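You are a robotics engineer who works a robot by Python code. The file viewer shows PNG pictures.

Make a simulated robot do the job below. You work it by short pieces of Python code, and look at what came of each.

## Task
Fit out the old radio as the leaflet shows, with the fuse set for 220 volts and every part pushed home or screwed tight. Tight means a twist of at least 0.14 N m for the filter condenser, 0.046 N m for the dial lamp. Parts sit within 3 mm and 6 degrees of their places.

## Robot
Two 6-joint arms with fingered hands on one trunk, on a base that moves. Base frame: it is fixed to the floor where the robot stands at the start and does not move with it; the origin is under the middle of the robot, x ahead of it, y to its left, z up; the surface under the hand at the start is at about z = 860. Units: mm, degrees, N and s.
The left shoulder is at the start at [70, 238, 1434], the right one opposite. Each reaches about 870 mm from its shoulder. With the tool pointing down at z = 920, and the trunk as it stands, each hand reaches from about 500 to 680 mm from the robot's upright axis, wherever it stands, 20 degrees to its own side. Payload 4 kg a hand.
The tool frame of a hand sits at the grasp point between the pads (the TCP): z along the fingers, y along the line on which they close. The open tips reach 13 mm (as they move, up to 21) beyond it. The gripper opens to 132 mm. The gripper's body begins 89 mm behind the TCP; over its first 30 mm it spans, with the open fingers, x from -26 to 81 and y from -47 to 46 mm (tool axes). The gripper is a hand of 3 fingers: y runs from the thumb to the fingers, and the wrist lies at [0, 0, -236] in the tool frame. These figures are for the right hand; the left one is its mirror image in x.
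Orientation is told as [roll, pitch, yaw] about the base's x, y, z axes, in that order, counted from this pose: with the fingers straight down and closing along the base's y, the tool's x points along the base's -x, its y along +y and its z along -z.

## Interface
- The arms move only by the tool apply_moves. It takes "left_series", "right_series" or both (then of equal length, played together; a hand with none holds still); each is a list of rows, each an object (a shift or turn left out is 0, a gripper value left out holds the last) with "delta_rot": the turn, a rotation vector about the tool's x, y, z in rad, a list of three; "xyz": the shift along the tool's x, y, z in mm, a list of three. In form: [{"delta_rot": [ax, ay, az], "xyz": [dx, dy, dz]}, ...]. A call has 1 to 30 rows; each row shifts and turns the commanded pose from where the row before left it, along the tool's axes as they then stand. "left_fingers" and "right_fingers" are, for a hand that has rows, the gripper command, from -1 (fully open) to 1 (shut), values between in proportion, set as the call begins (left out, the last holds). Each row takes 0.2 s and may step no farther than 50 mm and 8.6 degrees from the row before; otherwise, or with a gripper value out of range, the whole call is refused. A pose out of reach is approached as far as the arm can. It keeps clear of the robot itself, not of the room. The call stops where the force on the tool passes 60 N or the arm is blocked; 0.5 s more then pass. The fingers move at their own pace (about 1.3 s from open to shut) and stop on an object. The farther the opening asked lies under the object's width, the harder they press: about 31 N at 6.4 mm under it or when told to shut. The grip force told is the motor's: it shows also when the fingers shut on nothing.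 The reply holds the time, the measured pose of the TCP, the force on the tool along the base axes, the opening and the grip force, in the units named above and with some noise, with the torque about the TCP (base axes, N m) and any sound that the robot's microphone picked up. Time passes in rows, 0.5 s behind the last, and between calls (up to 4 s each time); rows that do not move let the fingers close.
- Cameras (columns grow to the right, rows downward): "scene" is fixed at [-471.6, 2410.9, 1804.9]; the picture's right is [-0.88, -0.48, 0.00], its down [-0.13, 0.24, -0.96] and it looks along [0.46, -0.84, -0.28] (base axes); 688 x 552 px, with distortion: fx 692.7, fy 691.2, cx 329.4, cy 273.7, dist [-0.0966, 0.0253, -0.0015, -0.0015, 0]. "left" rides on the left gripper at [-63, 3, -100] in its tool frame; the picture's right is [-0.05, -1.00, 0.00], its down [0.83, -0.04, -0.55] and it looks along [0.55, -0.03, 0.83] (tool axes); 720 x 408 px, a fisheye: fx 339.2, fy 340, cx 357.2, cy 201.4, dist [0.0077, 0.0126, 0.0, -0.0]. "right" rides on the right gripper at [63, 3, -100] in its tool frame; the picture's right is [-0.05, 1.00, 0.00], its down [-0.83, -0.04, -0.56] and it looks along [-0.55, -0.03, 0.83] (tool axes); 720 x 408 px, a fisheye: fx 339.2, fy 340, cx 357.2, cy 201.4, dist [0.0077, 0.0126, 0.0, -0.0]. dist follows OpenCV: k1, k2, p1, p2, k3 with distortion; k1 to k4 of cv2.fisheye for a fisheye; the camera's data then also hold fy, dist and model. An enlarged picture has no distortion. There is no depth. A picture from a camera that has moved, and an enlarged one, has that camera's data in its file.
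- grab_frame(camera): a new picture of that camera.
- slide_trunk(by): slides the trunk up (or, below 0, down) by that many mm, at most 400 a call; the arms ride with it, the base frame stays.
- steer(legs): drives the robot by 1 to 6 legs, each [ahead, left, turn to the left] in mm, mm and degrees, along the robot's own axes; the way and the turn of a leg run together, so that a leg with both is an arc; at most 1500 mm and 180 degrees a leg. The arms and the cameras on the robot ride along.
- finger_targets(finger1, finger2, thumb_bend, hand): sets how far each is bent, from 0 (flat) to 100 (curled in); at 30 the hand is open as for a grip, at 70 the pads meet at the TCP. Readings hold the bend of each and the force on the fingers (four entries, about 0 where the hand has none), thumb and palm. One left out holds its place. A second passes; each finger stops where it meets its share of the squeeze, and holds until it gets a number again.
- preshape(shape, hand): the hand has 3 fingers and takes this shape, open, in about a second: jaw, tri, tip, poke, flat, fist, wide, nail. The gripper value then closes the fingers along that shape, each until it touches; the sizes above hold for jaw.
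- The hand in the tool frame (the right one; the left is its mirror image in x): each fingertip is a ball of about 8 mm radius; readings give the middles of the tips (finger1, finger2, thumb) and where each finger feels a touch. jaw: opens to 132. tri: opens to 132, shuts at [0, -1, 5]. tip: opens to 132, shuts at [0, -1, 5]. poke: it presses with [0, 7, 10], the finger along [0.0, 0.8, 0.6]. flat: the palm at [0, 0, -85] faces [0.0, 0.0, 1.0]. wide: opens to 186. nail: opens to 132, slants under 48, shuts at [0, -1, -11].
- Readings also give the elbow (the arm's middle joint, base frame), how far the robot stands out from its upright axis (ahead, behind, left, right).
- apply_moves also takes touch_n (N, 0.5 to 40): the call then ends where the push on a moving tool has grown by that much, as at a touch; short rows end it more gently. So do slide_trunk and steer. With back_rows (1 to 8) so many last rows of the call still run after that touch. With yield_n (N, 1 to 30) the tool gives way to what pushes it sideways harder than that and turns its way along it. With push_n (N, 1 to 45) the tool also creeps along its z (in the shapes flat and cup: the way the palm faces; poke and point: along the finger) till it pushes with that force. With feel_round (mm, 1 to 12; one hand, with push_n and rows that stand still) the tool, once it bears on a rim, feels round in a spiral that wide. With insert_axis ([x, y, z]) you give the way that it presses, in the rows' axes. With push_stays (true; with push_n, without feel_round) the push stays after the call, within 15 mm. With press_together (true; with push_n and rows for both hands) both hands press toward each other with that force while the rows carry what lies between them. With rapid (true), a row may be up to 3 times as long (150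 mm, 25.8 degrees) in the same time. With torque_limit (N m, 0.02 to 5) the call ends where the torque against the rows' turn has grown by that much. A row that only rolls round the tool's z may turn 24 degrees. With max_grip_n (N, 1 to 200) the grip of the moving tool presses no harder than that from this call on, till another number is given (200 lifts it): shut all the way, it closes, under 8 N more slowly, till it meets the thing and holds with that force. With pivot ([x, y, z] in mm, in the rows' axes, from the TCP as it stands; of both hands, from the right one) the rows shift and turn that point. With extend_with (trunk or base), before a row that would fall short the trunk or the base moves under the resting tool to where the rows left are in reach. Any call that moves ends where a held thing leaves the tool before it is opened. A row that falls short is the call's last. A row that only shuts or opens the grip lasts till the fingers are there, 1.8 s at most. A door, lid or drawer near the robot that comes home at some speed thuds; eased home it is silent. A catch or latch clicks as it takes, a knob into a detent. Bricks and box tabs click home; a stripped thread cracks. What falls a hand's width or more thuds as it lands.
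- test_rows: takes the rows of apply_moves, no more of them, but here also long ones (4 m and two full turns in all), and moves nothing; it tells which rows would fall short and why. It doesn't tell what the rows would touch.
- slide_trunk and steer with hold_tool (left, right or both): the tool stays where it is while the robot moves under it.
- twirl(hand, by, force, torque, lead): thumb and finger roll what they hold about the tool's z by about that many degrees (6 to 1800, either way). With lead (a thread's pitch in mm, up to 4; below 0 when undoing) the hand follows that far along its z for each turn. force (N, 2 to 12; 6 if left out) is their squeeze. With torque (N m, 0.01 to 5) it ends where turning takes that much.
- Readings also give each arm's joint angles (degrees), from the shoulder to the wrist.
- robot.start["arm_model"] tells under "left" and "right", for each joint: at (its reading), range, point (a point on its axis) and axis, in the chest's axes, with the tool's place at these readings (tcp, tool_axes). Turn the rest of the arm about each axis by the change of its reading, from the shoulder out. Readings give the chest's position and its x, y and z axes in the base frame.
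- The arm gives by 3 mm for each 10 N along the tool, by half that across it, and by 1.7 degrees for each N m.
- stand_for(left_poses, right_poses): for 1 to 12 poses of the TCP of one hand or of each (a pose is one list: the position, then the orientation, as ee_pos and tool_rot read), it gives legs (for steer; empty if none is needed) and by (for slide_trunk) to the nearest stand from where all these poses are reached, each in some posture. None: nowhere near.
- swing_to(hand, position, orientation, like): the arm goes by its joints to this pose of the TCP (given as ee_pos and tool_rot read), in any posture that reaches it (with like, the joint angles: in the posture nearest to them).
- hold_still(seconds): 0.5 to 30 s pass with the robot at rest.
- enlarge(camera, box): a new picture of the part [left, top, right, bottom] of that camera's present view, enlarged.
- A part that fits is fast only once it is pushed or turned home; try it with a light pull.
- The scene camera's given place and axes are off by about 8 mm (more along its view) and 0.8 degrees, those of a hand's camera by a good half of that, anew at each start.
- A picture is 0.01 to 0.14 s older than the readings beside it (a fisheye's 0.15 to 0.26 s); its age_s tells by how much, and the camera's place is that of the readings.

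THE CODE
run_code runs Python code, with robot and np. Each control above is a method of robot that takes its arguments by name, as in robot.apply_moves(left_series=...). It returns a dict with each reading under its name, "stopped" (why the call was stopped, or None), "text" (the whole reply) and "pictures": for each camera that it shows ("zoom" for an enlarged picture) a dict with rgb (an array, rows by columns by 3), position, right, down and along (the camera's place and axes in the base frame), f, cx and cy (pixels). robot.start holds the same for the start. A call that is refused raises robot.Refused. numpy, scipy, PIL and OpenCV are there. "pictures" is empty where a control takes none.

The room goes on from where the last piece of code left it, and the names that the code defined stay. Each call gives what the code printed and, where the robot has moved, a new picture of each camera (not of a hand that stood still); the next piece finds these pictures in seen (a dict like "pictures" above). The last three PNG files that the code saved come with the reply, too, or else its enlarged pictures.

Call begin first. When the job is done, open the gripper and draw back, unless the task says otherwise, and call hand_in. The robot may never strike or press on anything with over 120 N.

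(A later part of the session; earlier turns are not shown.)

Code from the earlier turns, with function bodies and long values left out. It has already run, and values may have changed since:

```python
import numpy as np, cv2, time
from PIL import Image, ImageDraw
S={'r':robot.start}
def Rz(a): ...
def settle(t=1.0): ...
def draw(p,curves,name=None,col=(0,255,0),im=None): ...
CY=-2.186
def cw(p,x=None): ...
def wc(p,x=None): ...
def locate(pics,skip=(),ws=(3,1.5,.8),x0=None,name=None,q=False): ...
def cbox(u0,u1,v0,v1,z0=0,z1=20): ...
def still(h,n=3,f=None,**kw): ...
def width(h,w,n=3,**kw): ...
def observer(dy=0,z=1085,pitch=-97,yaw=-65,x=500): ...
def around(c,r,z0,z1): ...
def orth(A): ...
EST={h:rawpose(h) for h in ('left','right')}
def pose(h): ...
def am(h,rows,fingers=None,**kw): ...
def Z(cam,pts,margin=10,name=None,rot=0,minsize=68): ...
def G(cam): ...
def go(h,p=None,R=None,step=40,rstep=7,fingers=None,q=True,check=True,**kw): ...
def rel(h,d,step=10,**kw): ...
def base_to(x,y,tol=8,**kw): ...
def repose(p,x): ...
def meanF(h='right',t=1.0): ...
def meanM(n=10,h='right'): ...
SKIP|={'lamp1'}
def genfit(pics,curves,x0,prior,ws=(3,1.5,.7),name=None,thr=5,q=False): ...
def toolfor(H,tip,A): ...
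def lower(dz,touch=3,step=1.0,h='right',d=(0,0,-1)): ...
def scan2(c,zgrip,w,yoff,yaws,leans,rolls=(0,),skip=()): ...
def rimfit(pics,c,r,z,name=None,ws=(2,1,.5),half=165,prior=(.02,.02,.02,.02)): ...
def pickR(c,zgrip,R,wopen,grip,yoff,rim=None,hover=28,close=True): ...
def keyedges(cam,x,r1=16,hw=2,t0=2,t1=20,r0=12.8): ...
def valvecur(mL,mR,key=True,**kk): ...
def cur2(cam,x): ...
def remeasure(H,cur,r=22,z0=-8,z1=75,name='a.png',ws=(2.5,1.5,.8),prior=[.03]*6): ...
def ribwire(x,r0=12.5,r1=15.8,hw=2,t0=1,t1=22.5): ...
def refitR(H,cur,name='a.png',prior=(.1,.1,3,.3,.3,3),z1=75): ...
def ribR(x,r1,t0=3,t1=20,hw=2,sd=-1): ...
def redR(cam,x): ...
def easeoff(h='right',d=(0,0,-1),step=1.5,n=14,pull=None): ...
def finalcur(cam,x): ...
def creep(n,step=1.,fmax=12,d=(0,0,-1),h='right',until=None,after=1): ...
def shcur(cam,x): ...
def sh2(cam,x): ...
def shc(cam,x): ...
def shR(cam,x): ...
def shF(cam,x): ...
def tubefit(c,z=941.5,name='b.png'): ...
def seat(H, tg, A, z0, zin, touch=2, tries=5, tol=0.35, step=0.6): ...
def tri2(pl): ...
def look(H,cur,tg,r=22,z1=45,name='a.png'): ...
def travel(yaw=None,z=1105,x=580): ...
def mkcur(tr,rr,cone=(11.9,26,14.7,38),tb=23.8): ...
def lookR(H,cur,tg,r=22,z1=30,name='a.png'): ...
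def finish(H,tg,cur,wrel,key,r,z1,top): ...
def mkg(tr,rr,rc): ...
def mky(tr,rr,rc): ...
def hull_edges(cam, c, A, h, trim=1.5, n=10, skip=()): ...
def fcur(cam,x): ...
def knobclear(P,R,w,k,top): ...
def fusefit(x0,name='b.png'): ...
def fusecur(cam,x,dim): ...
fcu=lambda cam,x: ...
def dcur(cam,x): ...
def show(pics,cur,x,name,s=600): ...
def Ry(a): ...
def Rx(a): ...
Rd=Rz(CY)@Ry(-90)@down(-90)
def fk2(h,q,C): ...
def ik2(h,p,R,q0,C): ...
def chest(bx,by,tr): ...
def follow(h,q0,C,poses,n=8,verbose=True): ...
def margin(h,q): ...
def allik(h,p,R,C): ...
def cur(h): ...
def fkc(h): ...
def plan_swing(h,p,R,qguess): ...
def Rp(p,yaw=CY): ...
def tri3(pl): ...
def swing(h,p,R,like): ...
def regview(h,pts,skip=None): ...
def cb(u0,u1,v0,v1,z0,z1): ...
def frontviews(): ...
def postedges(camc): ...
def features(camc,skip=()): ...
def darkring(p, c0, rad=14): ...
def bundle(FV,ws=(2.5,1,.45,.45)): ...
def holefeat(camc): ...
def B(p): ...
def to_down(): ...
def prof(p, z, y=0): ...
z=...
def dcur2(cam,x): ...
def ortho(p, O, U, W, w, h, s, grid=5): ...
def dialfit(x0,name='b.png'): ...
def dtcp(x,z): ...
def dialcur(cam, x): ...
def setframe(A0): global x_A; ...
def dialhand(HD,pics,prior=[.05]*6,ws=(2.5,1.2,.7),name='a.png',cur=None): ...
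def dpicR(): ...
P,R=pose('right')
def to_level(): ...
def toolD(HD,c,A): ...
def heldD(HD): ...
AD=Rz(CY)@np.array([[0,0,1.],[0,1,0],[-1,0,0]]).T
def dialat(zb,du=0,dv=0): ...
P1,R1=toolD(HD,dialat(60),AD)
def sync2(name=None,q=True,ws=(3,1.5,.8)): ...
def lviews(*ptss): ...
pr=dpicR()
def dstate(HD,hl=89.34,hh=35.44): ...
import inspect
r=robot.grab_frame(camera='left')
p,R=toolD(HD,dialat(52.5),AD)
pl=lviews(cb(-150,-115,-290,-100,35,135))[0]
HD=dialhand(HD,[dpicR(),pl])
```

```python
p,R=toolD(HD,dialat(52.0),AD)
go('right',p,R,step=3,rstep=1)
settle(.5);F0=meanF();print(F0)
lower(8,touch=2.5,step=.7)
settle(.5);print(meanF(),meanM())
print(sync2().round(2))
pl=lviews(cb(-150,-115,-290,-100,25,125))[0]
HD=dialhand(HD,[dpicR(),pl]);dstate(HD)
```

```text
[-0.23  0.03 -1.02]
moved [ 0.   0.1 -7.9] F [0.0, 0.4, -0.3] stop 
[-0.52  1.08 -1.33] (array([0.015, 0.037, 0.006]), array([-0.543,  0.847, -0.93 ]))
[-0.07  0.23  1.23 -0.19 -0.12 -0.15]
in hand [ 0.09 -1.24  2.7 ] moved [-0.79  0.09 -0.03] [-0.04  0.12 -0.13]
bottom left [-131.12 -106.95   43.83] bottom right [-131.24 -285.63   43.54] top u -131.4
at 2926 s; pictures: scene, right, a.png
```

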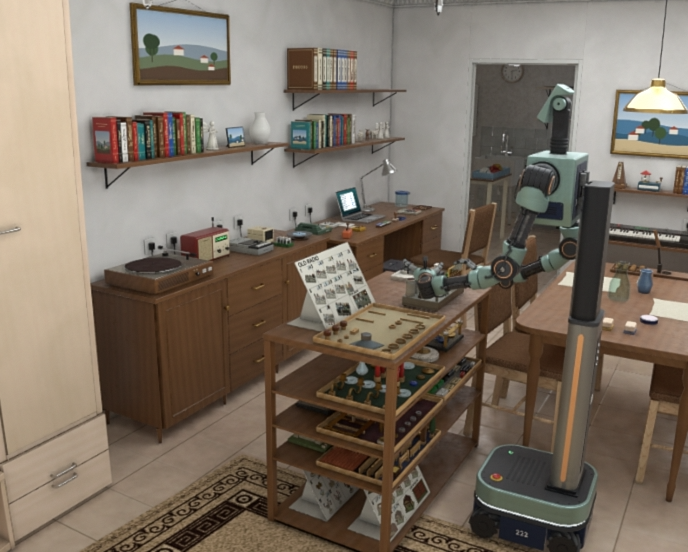

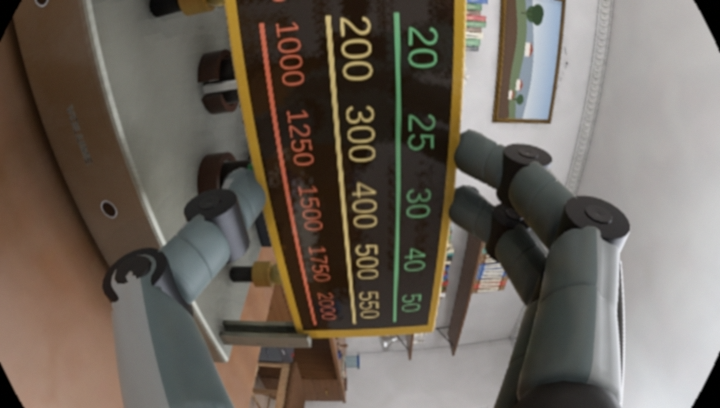

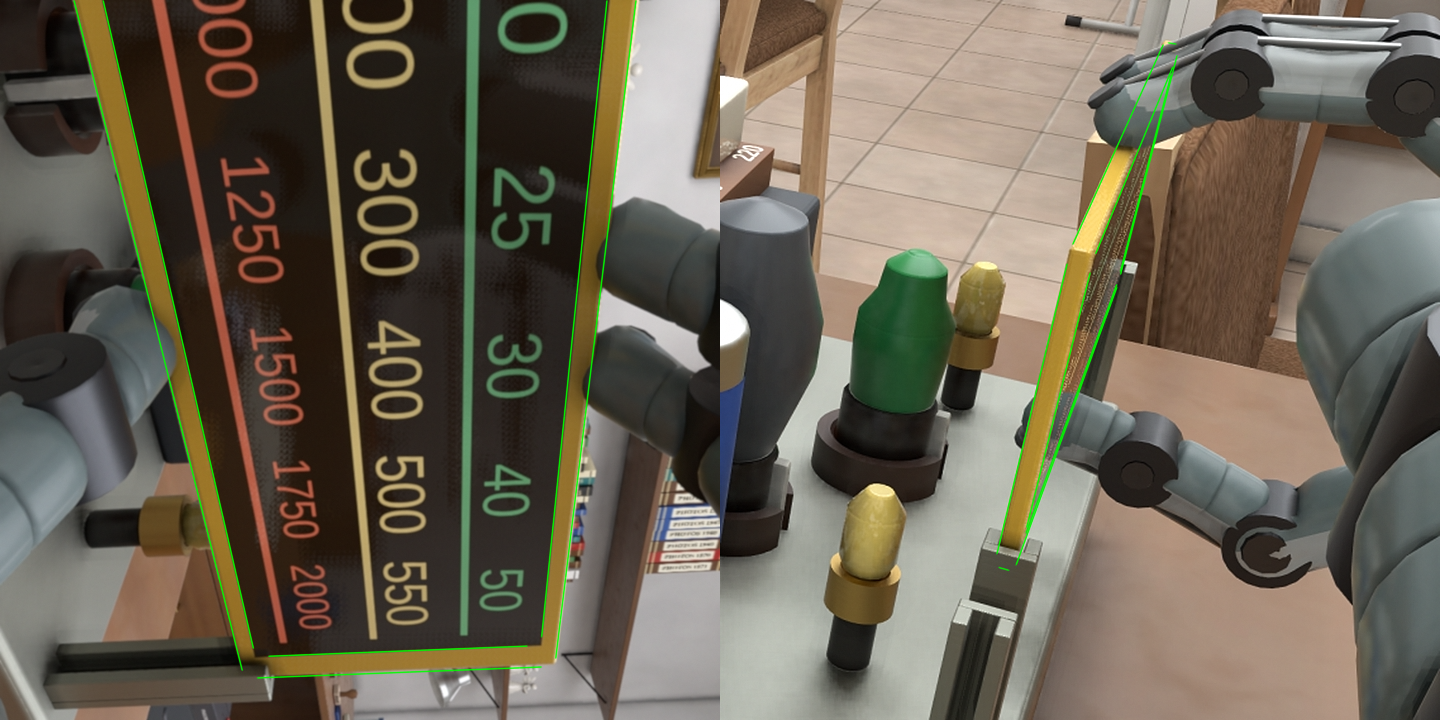

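```python
rel('right',[-0.1,0.45,0],check=False)
settle(.5);print(meanF())
for i in range(2):
    lower(7,touch=2.5,step=.7);settle(.5);print(meanF(),meanM()[0])
print(sync2().round(2))
pl=lviews(cb(-175,-115,-290,-100,-10,110))[0]
HD=dialhand(HD,[dpicR(),pl]);dstate(HD)
r=S['r'];print({k:v for k,v in r.items() if k.startswith('right') and ('tip' in k or 'bend' in k or 'finger' in k)})
```

```text
[-0.5   0.87 -1.03]
moved [-1.6 -1.  -2.9] F [-0.1, 3.0, -1.2] stop stopped in row 10 (right hand): the force on the tool change
[ 0.02  2.54 -1.9 ] [ 0.123 -0.003  0.014]
moved [ 0.1  0.2 -6.9] F [0.8, -0.2, -1.2] stop 
[ 0.54  0.15 -1.17] [-0.004  0.021 -0.   ]
[-0.24 -0.62  1.45 -0.24 -0.11 -0.2 ]
in hand [-0.29 -1.25  2.88] moved [-0.38 -0.01  0.18] [ 0.17 -0.03  0.4 ]
bottom left [-131.36 -106.85   32.42] bottom right [-131.1  -285.53   33.53] top u -131.5
{'right_bend': [51.0, 50.0, 49.0], 'right_finger forces': [7.2, 6.5, 0.0, 0.0, 14.8, 0.0], 'right_fingertips': [[11.9, 39.6, 4.9], [-12.6, 39.9, 5.3], [0.5, -43.5, 4.1]]}
at 2947 s; pictures: scene, right, a.png
```

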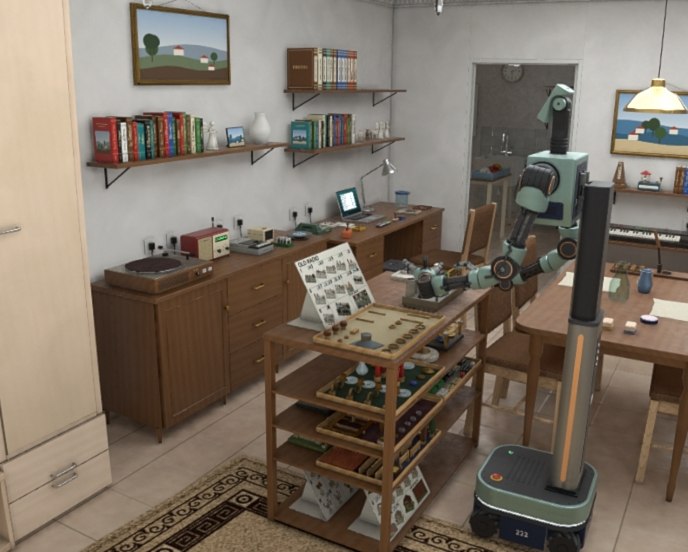

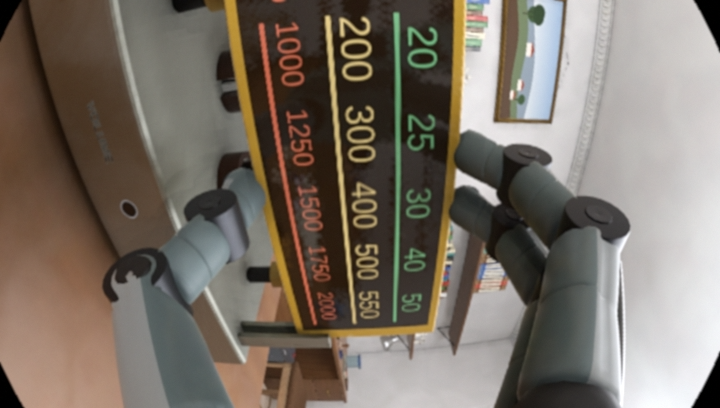

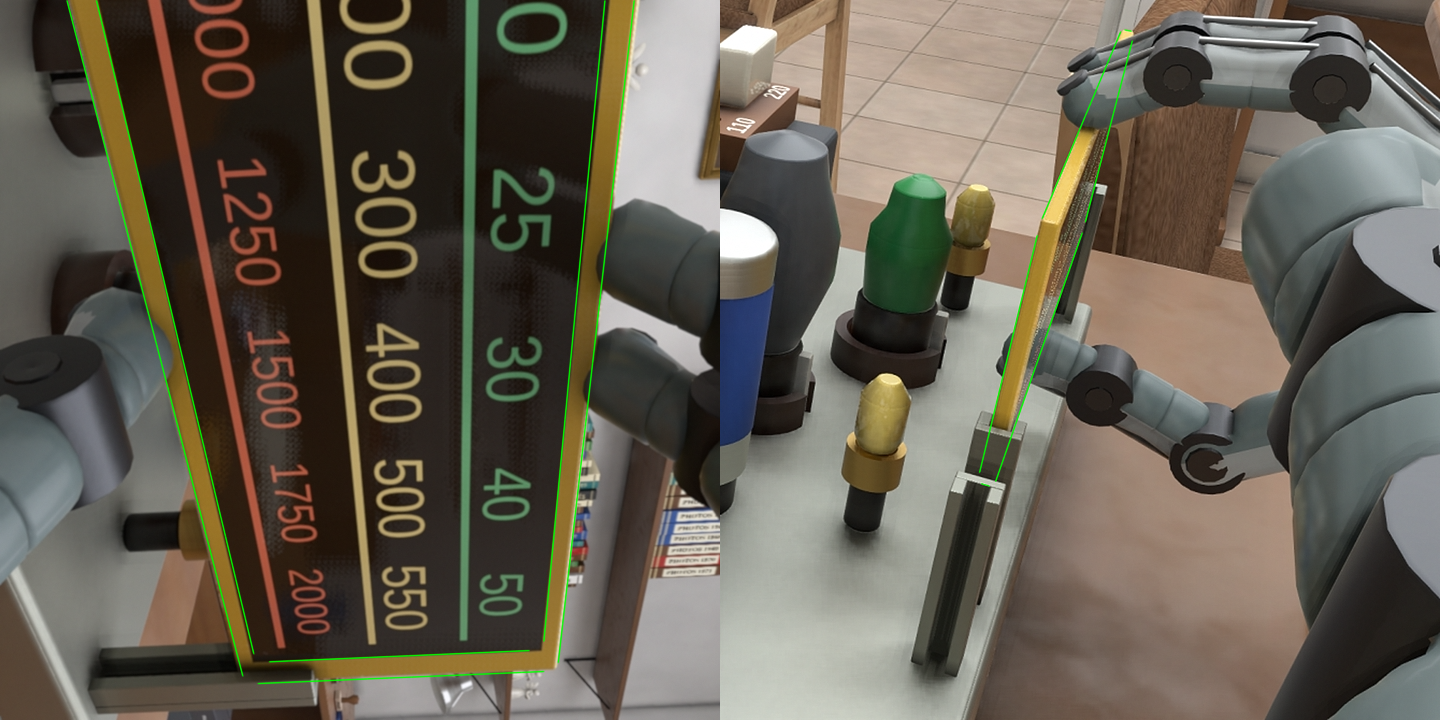

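```python
for i in range(2):
    r=lower(5,touch=2.5,step=.7);settle(.5);print(meanF(),meanM()[0],S['r']['right_finger forces'])
print(sync2().round(2))
pl=lviews(cb(-175,-115,-290,-100,-10,110))[0]
HD=dialhand(HD,[dpicR(),pl]);dstate(HD)
P,R=pose('right');tt=P+R@np.array(S['r']['right_fingertips'][2]);print('thumb',wc(tt))
z=Z('left',around(tt,28),0);Image.fromarray(z['rgb']).save('b.png')
```

```text
moved [ 0.   0.  -4.8] F [0.3, 1.8, -1.0] stop 
[-0.22  1.11 -0.96] [ 0.008  0.001 -0.007] [7.2, 6.3, 0.1, 0.0, 14.6, 0.0]
moved [-0.2 -1.1 -4.4] F [-0.9, 2.5, -1.5] stop stopped in row 8 (right hand): the force on the tool changed
[-0.44  2.36 -1.55] [0.049 0.015 0.008] [7.1, 6.2, 0.0, 0.0, 14.8, 0.1]
Traceback (most recent call last):
  File "code220", line 3, in <module>
    print(sync2().round(2))
          ~~~~~^^
  File "code214", line 7, in sync2
    if np.abs(x[:3]).max()>5 or np.abs(x[3:]).max()>1: raise RuntimeError('sync far off %s'%x)
                                                       ^^^^^^^^^^^^^^^^^^^^^^^^^^^^^^^^^^^^^^^
RuntimeError: sync far off [ 2.585 -2.637 -2.163 -0.197  1.407 -1.448]
at 2965 s; pictures: scene, right, 6736_zoom.png, 6738_zoom.png
```

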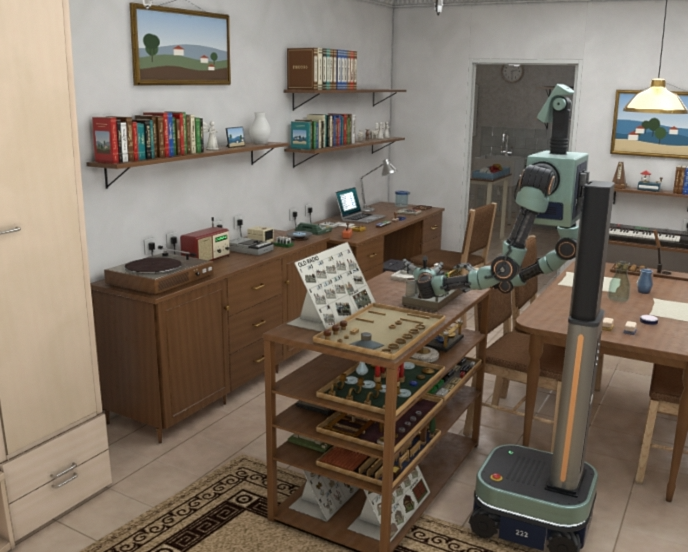

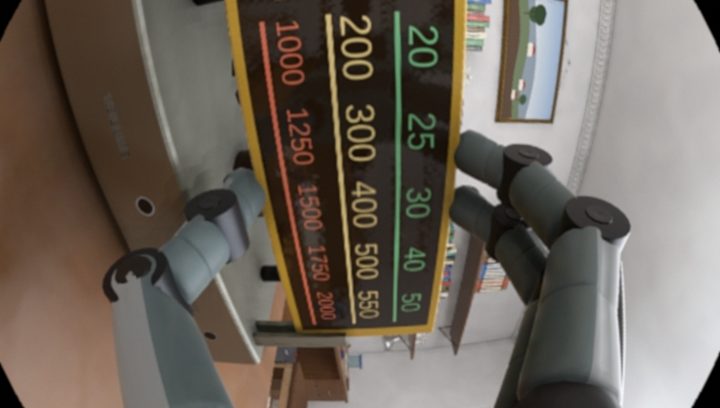

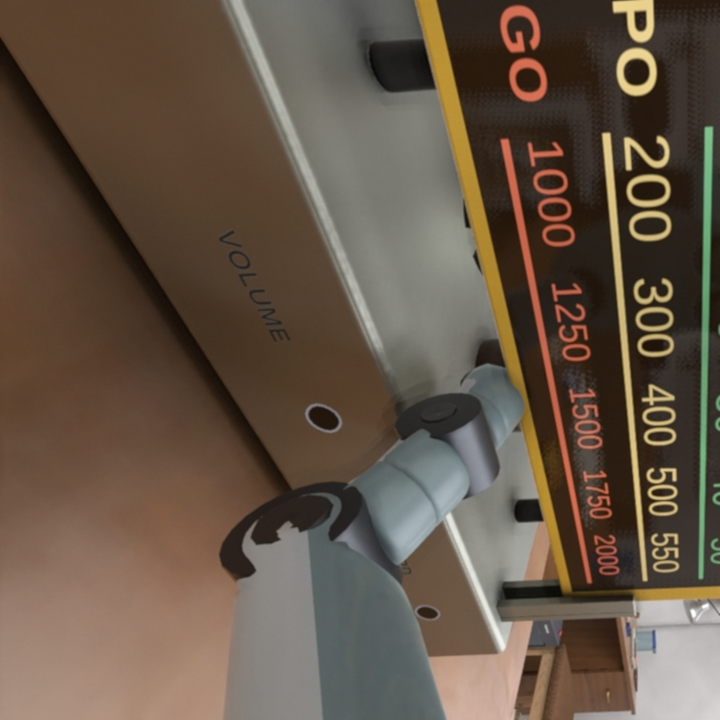

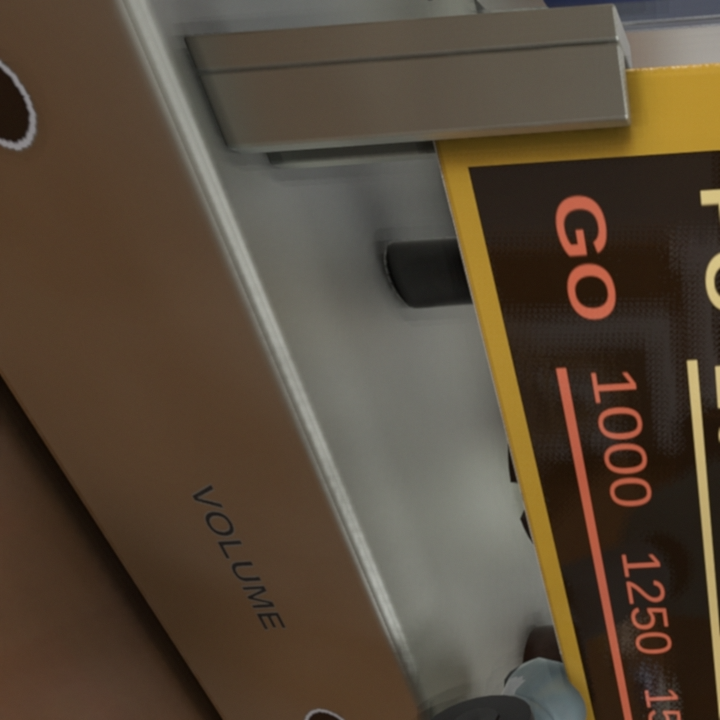

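```python
rel('right',[-0.1,1.0,0],check=False);settle(.5);print(meanF())
P,R=pose('right');tt=P+R@np.array(S['r']['right_fingertips'][2]);print('thumb',wc(tt));dstate(HD)
z=lviews(around(tt,30))[0];Image.fromarray(z['rgb']).save('b.png')
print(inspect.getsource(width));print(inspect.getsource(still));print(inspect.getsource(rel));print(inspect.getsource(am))
```

```text
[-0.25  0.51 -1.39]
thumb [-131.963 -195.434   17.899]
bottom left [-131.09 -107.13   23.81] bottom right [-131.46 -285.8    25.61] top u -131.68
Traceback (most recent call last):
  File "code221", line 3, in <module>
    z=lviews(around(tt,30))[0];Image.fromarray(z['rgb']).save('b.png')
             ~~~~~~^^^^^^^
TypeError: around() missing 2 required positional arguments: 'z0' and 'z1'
at 2968 s; pictures: scene
```

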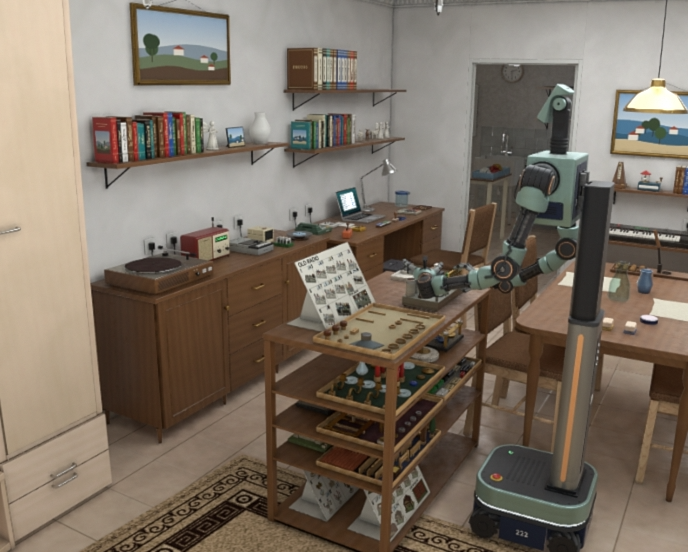

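```python
z=lviews(cb(-175,-120,-205,-185,-15,35))[0];Image.fromarray(z['rgb']).save('b.png')
```

```text
at 2968 s; pictures: b.png
```

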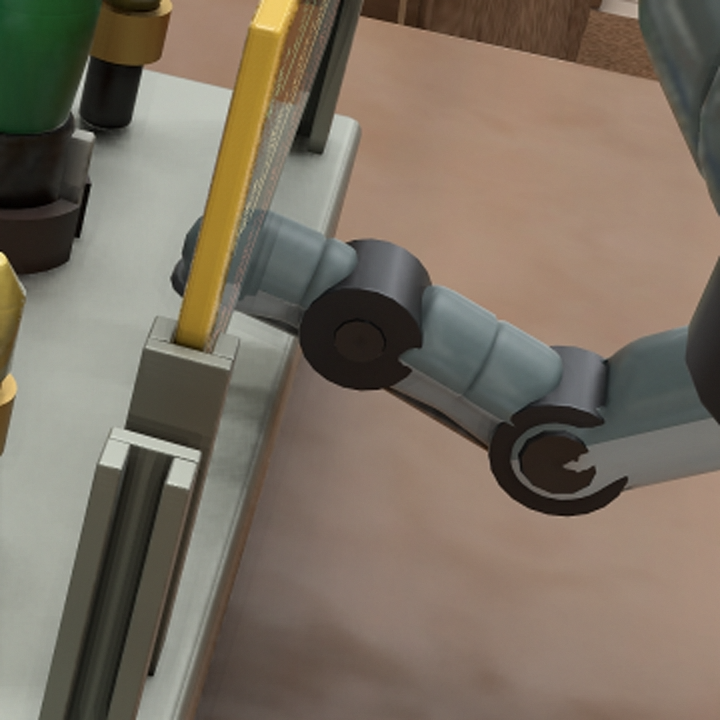

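```python
width('right',77,4);settle(.5);r=S['r'];print(r['right_width'],r['right_fingertips'],r['right_finger forces'],meanF())
P,R=pose('right');tt=P+R@np.array(S['r']['right_fingertips'][2]);print('thumb',wc(tt))
dz=wc(tt)[2]-12.5
if dz>.5: lower(dz,touch=2,step=.7)
settle(.5);print(meanF(),S['r']['right_finger forces'])
z=lviews(cb(-175,-115,-290,-100,-10,110))[0];Image.fromarray(z['rgb']).save('b.png')
```

```text
76.5 [[11.6, 44.8, 5.5], [-12.2, 45.0, 5.1], [-0.4, -48.9, 4.7]] [0.0, 0.0, 0.0, 0.0, 1.6, 0.0] [-0.13 -0.18 -1.44]
thumb [-132.068 -196.777   12.943]
[-0.55  0.15 -0.77] [0.1, 0.1, 0.0, 0.0, 1.2, 0.0]
at 2972 s; pictures: scene, right, b.png
```

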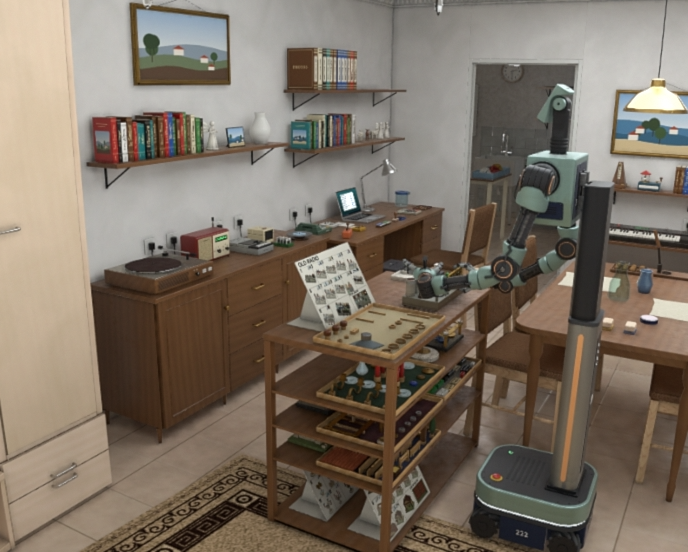

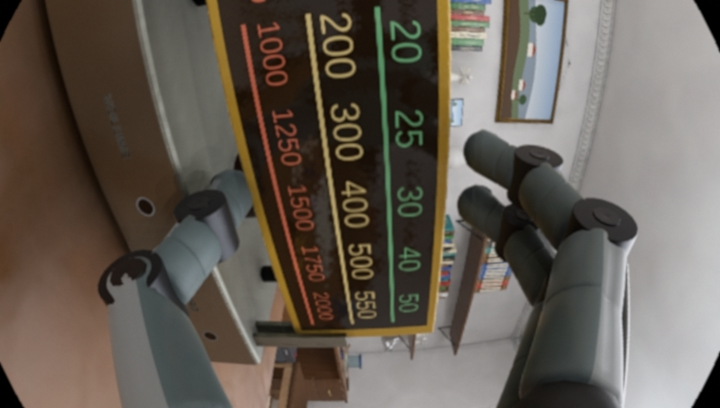

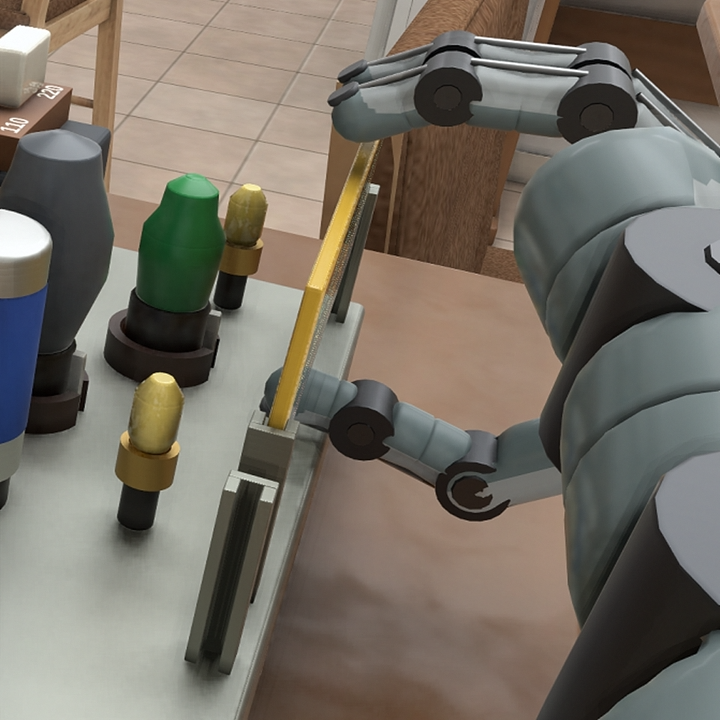

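```python
width('right',71.5,4);settle(.5);r=S['r'];print(r['right_width'],r['right_finger forces'],meanF())
r=lower(22,touch=3,step=.75,d=(-1,0.038,0))
settle(.6);print(meanF(),S['r']['right_finger forces'])
z=lviews(cb(-175,-115,-290,-100,-10,110))[0];Image.fromarray(z['rgb']).save('b.png')
```

```text
72.2 [0.0, 0.1, 0.0, 0.1, 1.4, 0.0] [ 0.02 -0.15 -1.52]
moved [-22.1   0.8  -0. ] F [0.1, 0.0, -0.8] stop 
[ 0.05 -0.12 -0.03] [0.0, 0.1, 0.0, 0.1, 0.0, 0.1]
at 2983 s; pictures: scene, right, b.png
```

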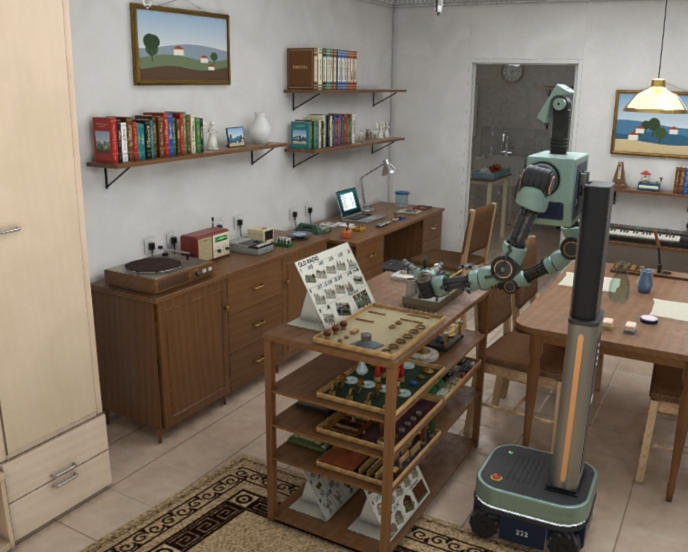

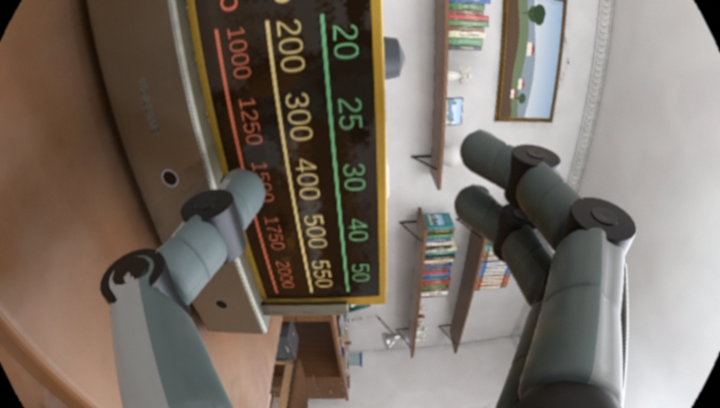

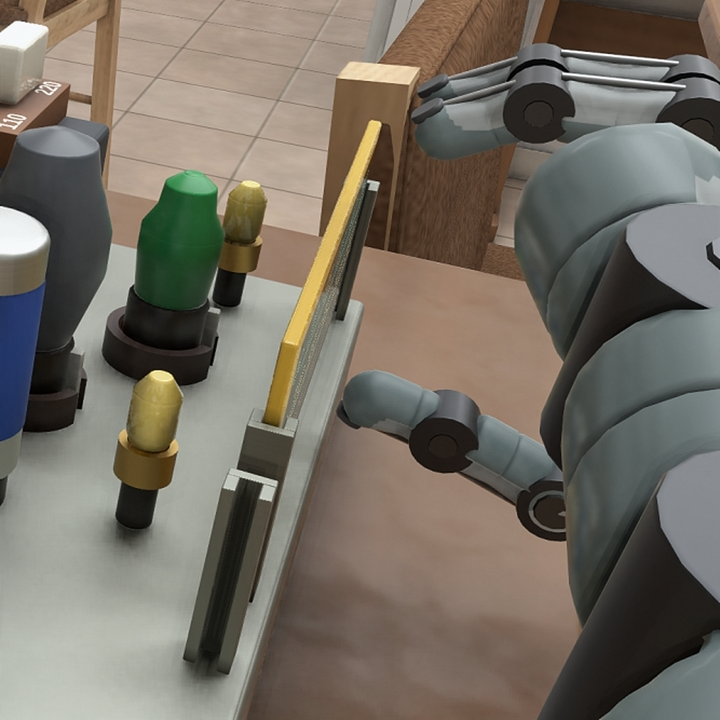

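```python
rel('right',[-35,1.3,15],step=10);settle(.8)
print(SKIP)
a=Z('right',cb(-143,-130,-300,-90,-40,80),0);b=Z('right',cb(-143,-128,-125,-90,-10,75),0);c=Z('right',cb(-143,-128,-300,-265,-10,75),0)
Image.fromarray(np.hstack([cv2.resize(p['rgb'],(600,600)) for p in (a,b,c)])).save('a.png')
```

```text
{'red2', 'cond1', 'h220', 'lamp2', 'cond2', 'blue', 'hC', 'lamp1', 'red1'}
at 2985 s; pictures: scene, right, a.png
```

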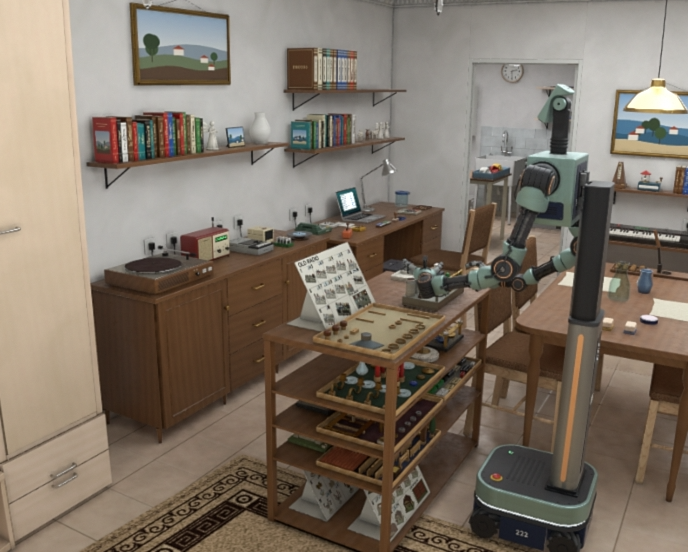

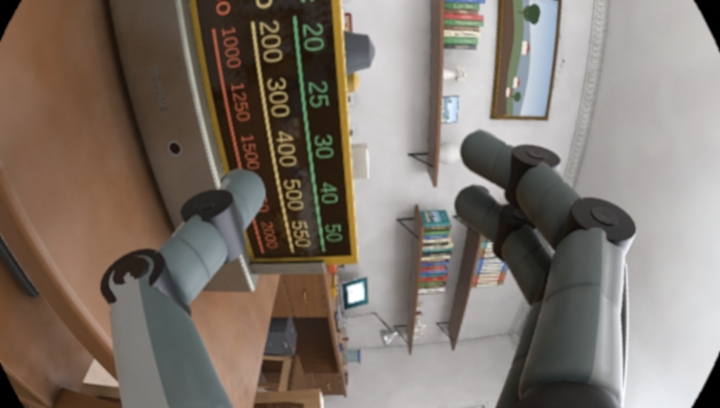

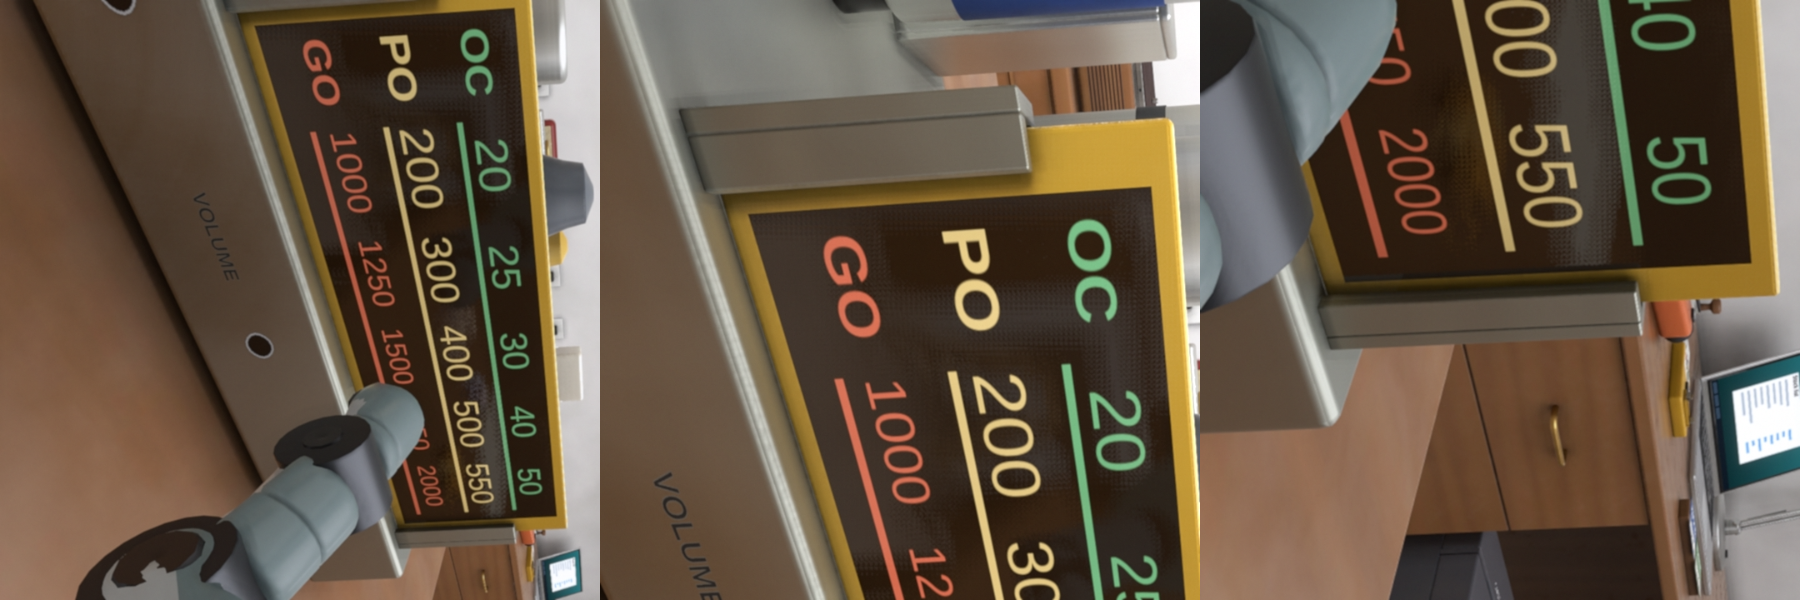

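```python
print([k for k,P,Po,pol in features(wc(a['position']),SKIP)])
```

```text
['amber', 'amber', 'grey', 'grey', 'green', 'green', 'h110', 'h130', 'p1', 'p1', 'p1', 'p2', 'p2', 'p2', 'p3', 'p3', 'p3', 'p4', 'p4', 'p4', 'cond1*', 'cond1*', 'cond1*', 'cond1*', 'cond2*', 'cond2*', 'cond2*', 'cond2*', 'can1', 'can1', 'can2', 'can2', 'P1', 'P1', 'P2', 'P2', 'P3', 'P3', 'P4', 'P4', 'k1', 'k2', 'k3']
at 2985 s; pictures: none, as the robot has not moved
```

```python
ALLF={k for k,P,Po,pol in features(wc(a['position']),())}|set(SKIP)
SKF={k for k in ALLF if not (k[0] in 'Pk' and k[1:].isdigit())}
print(SKF)
d=Z('right',cb(-143,-130,-130,-20,-40,55),0)
x=locate([a,b,c,d],SKF,(3,1.5,.8),name='b.png')
pics=[repose(p,x) for p in (a,b,c)]
pl=lviews(cb(-150,-115,-290,-100,-5,80))[0]
setframe(AD);xx=genfit(pics+[pl],dialcur,np.r_[dialat(0),0,0,0],[.05]*6,ws=(2.5,1.2,.7),thr=4,q=True)
A=x_A(xx);c0=xx[:3]
print('bottom left',wc(c0-A[:,0]*35.44+A[:,1]*89.34-A[:,2]*2),'right',wc(c0-A[:,0]*35.44-A[:,1]*89.34-A[:,2]*2),'top',wc(c0+A[:,0]*35.44-A[:,2]*2))
show(pics,dialcur,xx,'a.png')
```

```text
{'p1', 'red2', 'cond2*', 'p4', 'cond1*', 'amber', 'can2', 'green', 'red1', 'p3', 'grey', 'cond1', 'lamp2', 'h130', 'blue', 'cond2', 'hC', 'can1', 'p2', 'h220', 'lamp1', 'h110'}
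chassis offset [-0.872 -0.495  1.74   0.154 -0.538 -0.129] inliers 87/91 {'cond2*': 23, 'P4': 12, 'k2': 15, 'P3': 21, 'k1': 16}
bottom left [-131.518 -106.536    0.412] right [-131.271 -285.216    0.526] top [-131.227 -195.831   71.349]
at 2985 s; pictures: b.png, a.png
```

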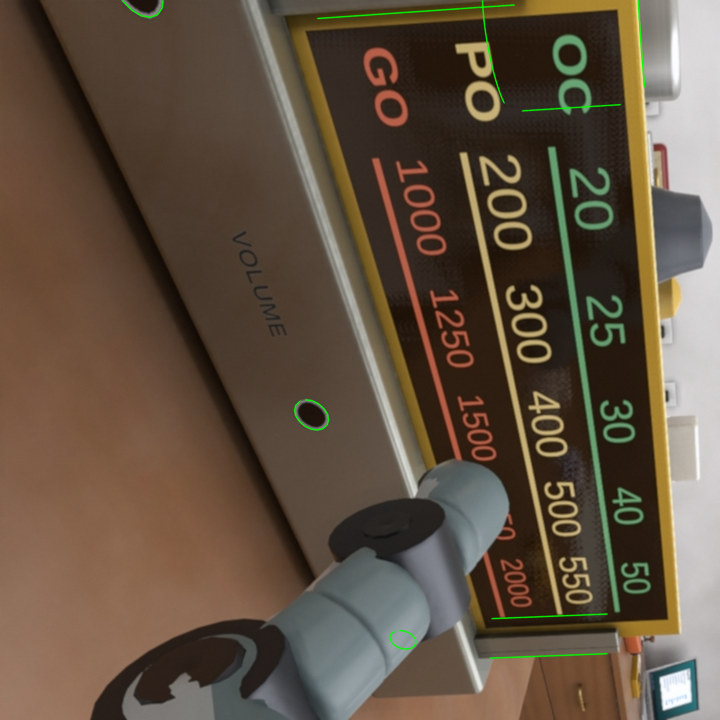

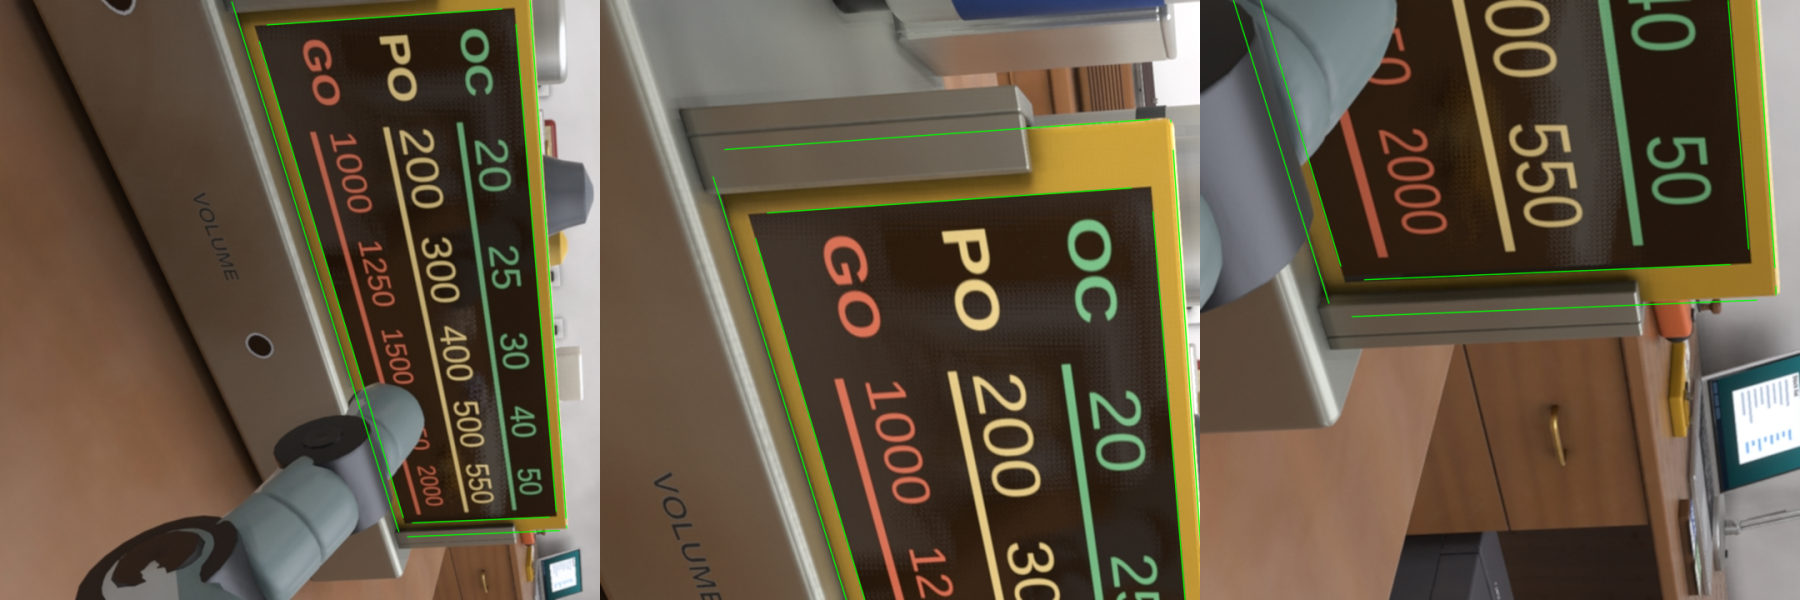

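```python
print(Rd)
width('right',50,4);settle(.5);ft=np.array(S['r']['right_fingertips']);print(ft)
tipf=ft[:2].mean(0)
R20=Rz(CY)@Ry(20)@np.array([[0,0,1],[1,0,0],[0,1,0.]]);print(R20)
top=cw([-131.3,-195.8,71.3])
pT=top+np.array([0,0,8+8])-R20@tipf;print(pT,wc(pT+R20@ft[2]))
go('right',pT+np.array([-50,2,5]),R20,step=10,rstep=3)
go('right',pT,R20,step=8)
settle(.6)
z=lviews(cb(-175,-115,-290,-100,-10,110))[0]
P,R=pose('right')
Image.fromarray(draw(z,[np.array([P+R@t-[0,0,8],P+R@t+[0,0,8]]) for t in ft])).save('b.png')
```

```text
[[ 0.038  0.     0.999]
 [ 0.999  0.    -0.038]
 [-0.     1.    -0.   ]]
[[ 13.3  32.9   4.2]
 [-11.6  32.3   4.7]
 [  0.4 -33.7   4.1]]
[[ 0.038  0.342  0.939]
 [ 0.999 -0.013 -0.036]
 [ 0.     0.94  -0.342]]
[ 430.251 -506.133  962.288] [-154.305 -196.25    25.118]
at 2992 s; pictures: scene, right, b.png
```

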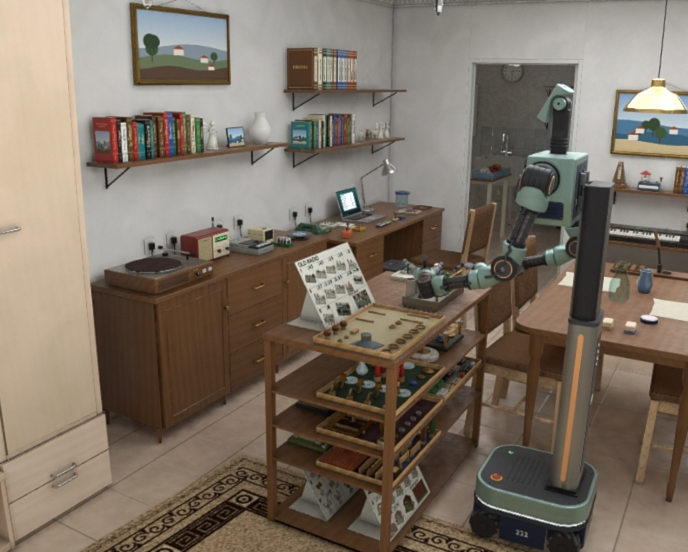

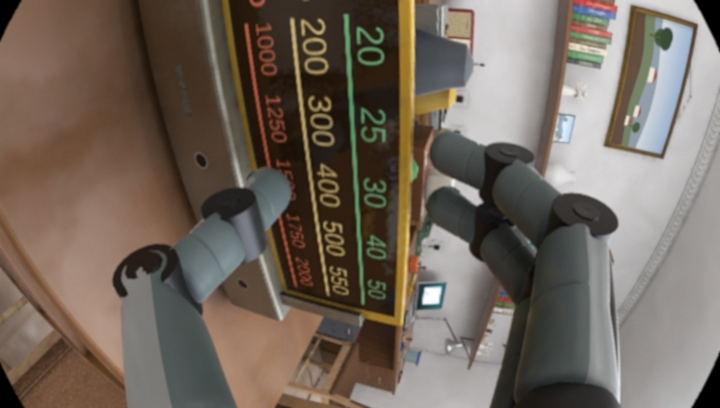

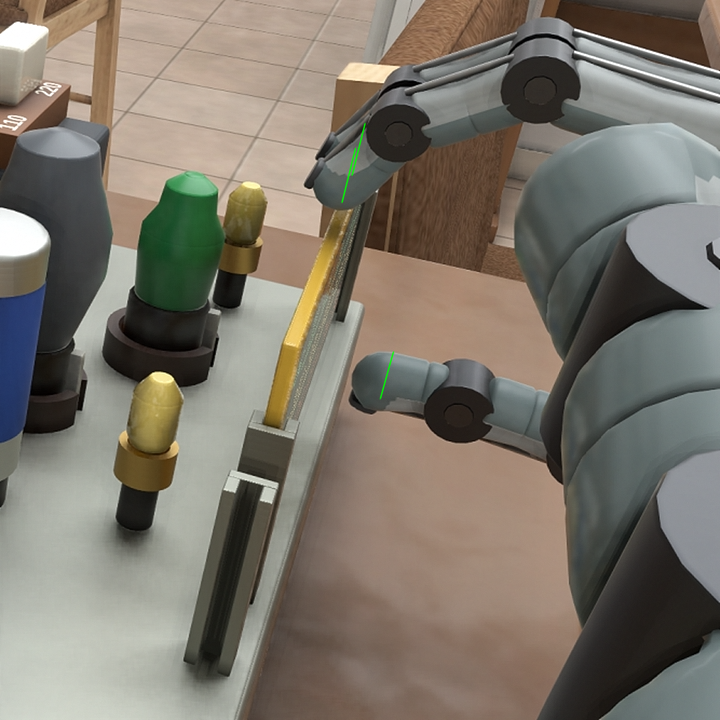

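```python
rel('right',[-1,0,0],check=False)
lower(11,touch=2,step=.7)
creep(10,1.,fmax=15,until='snap')
print(S['r']['right_finger forces'],S['r']['right_fingertips'])
z=Z('left',cb(-175,-115,-290,-100,-10,110),0);Image.fromarray(z['rgb']).save('b.png')
```

```text
moved [-1.2  0.1 -7.1] F [-1.5, 0.4, 2.2] stop 
0 [-0.2  0.2  3.2] z 955.2 w 51.0
1 [0.2 0.  4.4] z 953.4 w 51.4
2 [ 0.  -0.4  4.9] z 953.8 w 51.1
3 [0.4 0.6 6.8] z 953.0 w 51.8
4 [-0.3  0.1  9. ] z 954.1 w 51.5
5 [-0.2  0.6  9.3] z 954.2 w 51.1
6 [-0.8 -0.3 11.4] z 954.0 w 51.4
7 [-0.4  0.4 12.6] z 954.0 w 51.0
8 [-0.2  0.8 14.4] z 953.9 w 51.1
9 [-0.1  0.9 14.4] z 953.9 w 51.0
[7.1, 7.3, 0.0, 0.0, 0.0, 0.0] [[11.8, 33.5, 4.9], [-11.6, 33.5, 4.4], [0.4, -33.7, 4.1]]
at 3010 s; pictures: scene, right, b.png
```

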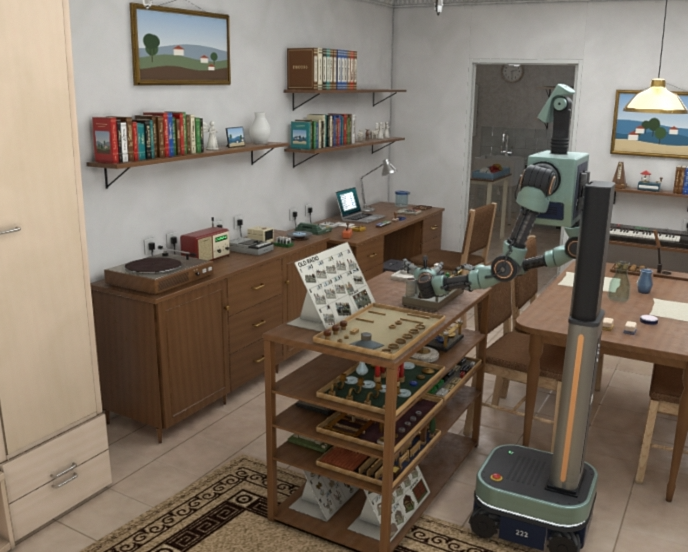

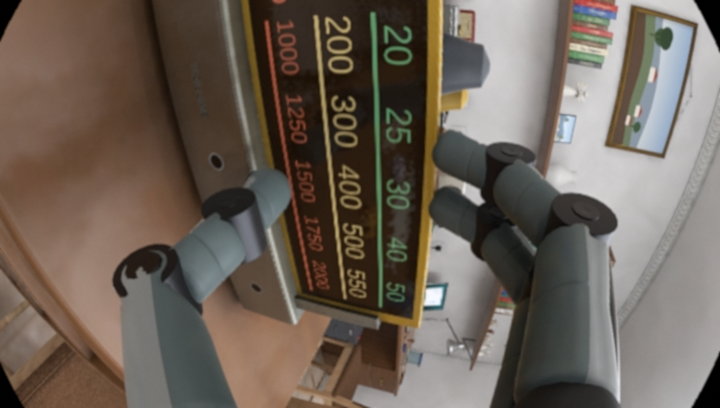

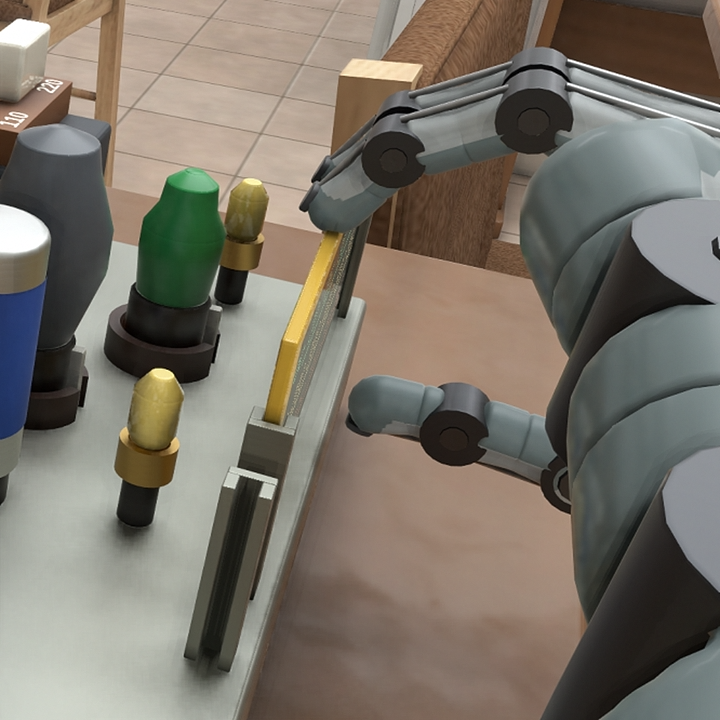

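```python
creep(5,1.,fmax=18.5,until='snap')
easeoff()
rel('right',[0,0,12],step=4,check=False)
rel('right',[-60,2,10],step=10)
settle(.6)
a=Z('right',cb(-143,-130,-300,-90,-40,80),0);b=Z('right',cb(-143,-128,-125,-90,-10,75),0);c=Z('right',cb(-143,-128,-300,-265,-10,75),0);d=Z('right',cb(-143,-130,-130,-20,-40,55),0)
SKF|={'cond1**','cond2**'}
def frontloc(pics,name=None,q=True):
    global features
    f0=features
    features=lambda camc,skip=(): [f for f in postedges(camc)+holefeat(camc) if f[0] not in skip]
    try: return locate(pics,SKF2,(3,1.5,.8),name=name,q=q)
    finally: features=f0
SKF2=set()
x=frontloc([a,b,c,d],q=False)
pics=[repose(p,x) for p in (a,b,c)]
setframe(AD);xx=genfit(pics,dialcur,np.r_[dialat(0),0,0,0],[.05]*6,ws=(2.5,1.2,.7),thr=4,q=True)
A=x_A(xx);c0=xx[:3]
print('bottom left',wc(c0-A[:,0]*35.44+A[:,1]*89.34-A[:,2]*2),'right',wc(c0-A[:,0]*35.44-A[:,1]*89.34-A[:,2]*2),'top',wc(c0+A[:,0]*35.44-A[:,2]*2))
show(pics,dialcur,xx,'a.png')
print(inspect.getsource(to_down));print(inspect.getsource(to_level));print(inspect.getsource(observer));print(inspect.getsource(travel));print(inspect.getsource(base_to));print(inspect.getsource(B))
```

```text
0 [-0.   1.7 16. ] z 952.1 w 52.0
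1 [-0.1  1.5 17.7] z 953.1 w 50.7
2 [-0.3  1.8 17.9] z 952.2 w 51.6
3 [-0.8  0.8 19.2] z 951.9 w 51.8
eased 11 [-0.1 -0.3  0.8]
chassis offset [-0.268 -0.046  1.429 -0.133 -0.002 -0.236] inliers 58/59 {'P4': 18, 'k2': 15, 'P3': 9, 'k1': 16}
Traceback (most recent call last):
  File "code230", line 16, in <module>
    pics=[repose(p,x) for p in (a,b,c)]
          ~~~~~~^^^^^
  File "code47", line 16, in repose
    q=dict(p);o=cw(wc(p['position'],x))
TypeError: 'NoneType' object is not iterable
at 3036 s; pictures: scene, right, 6868_zoom.png, 6871_zoom.png, 6873_zoom.png
```

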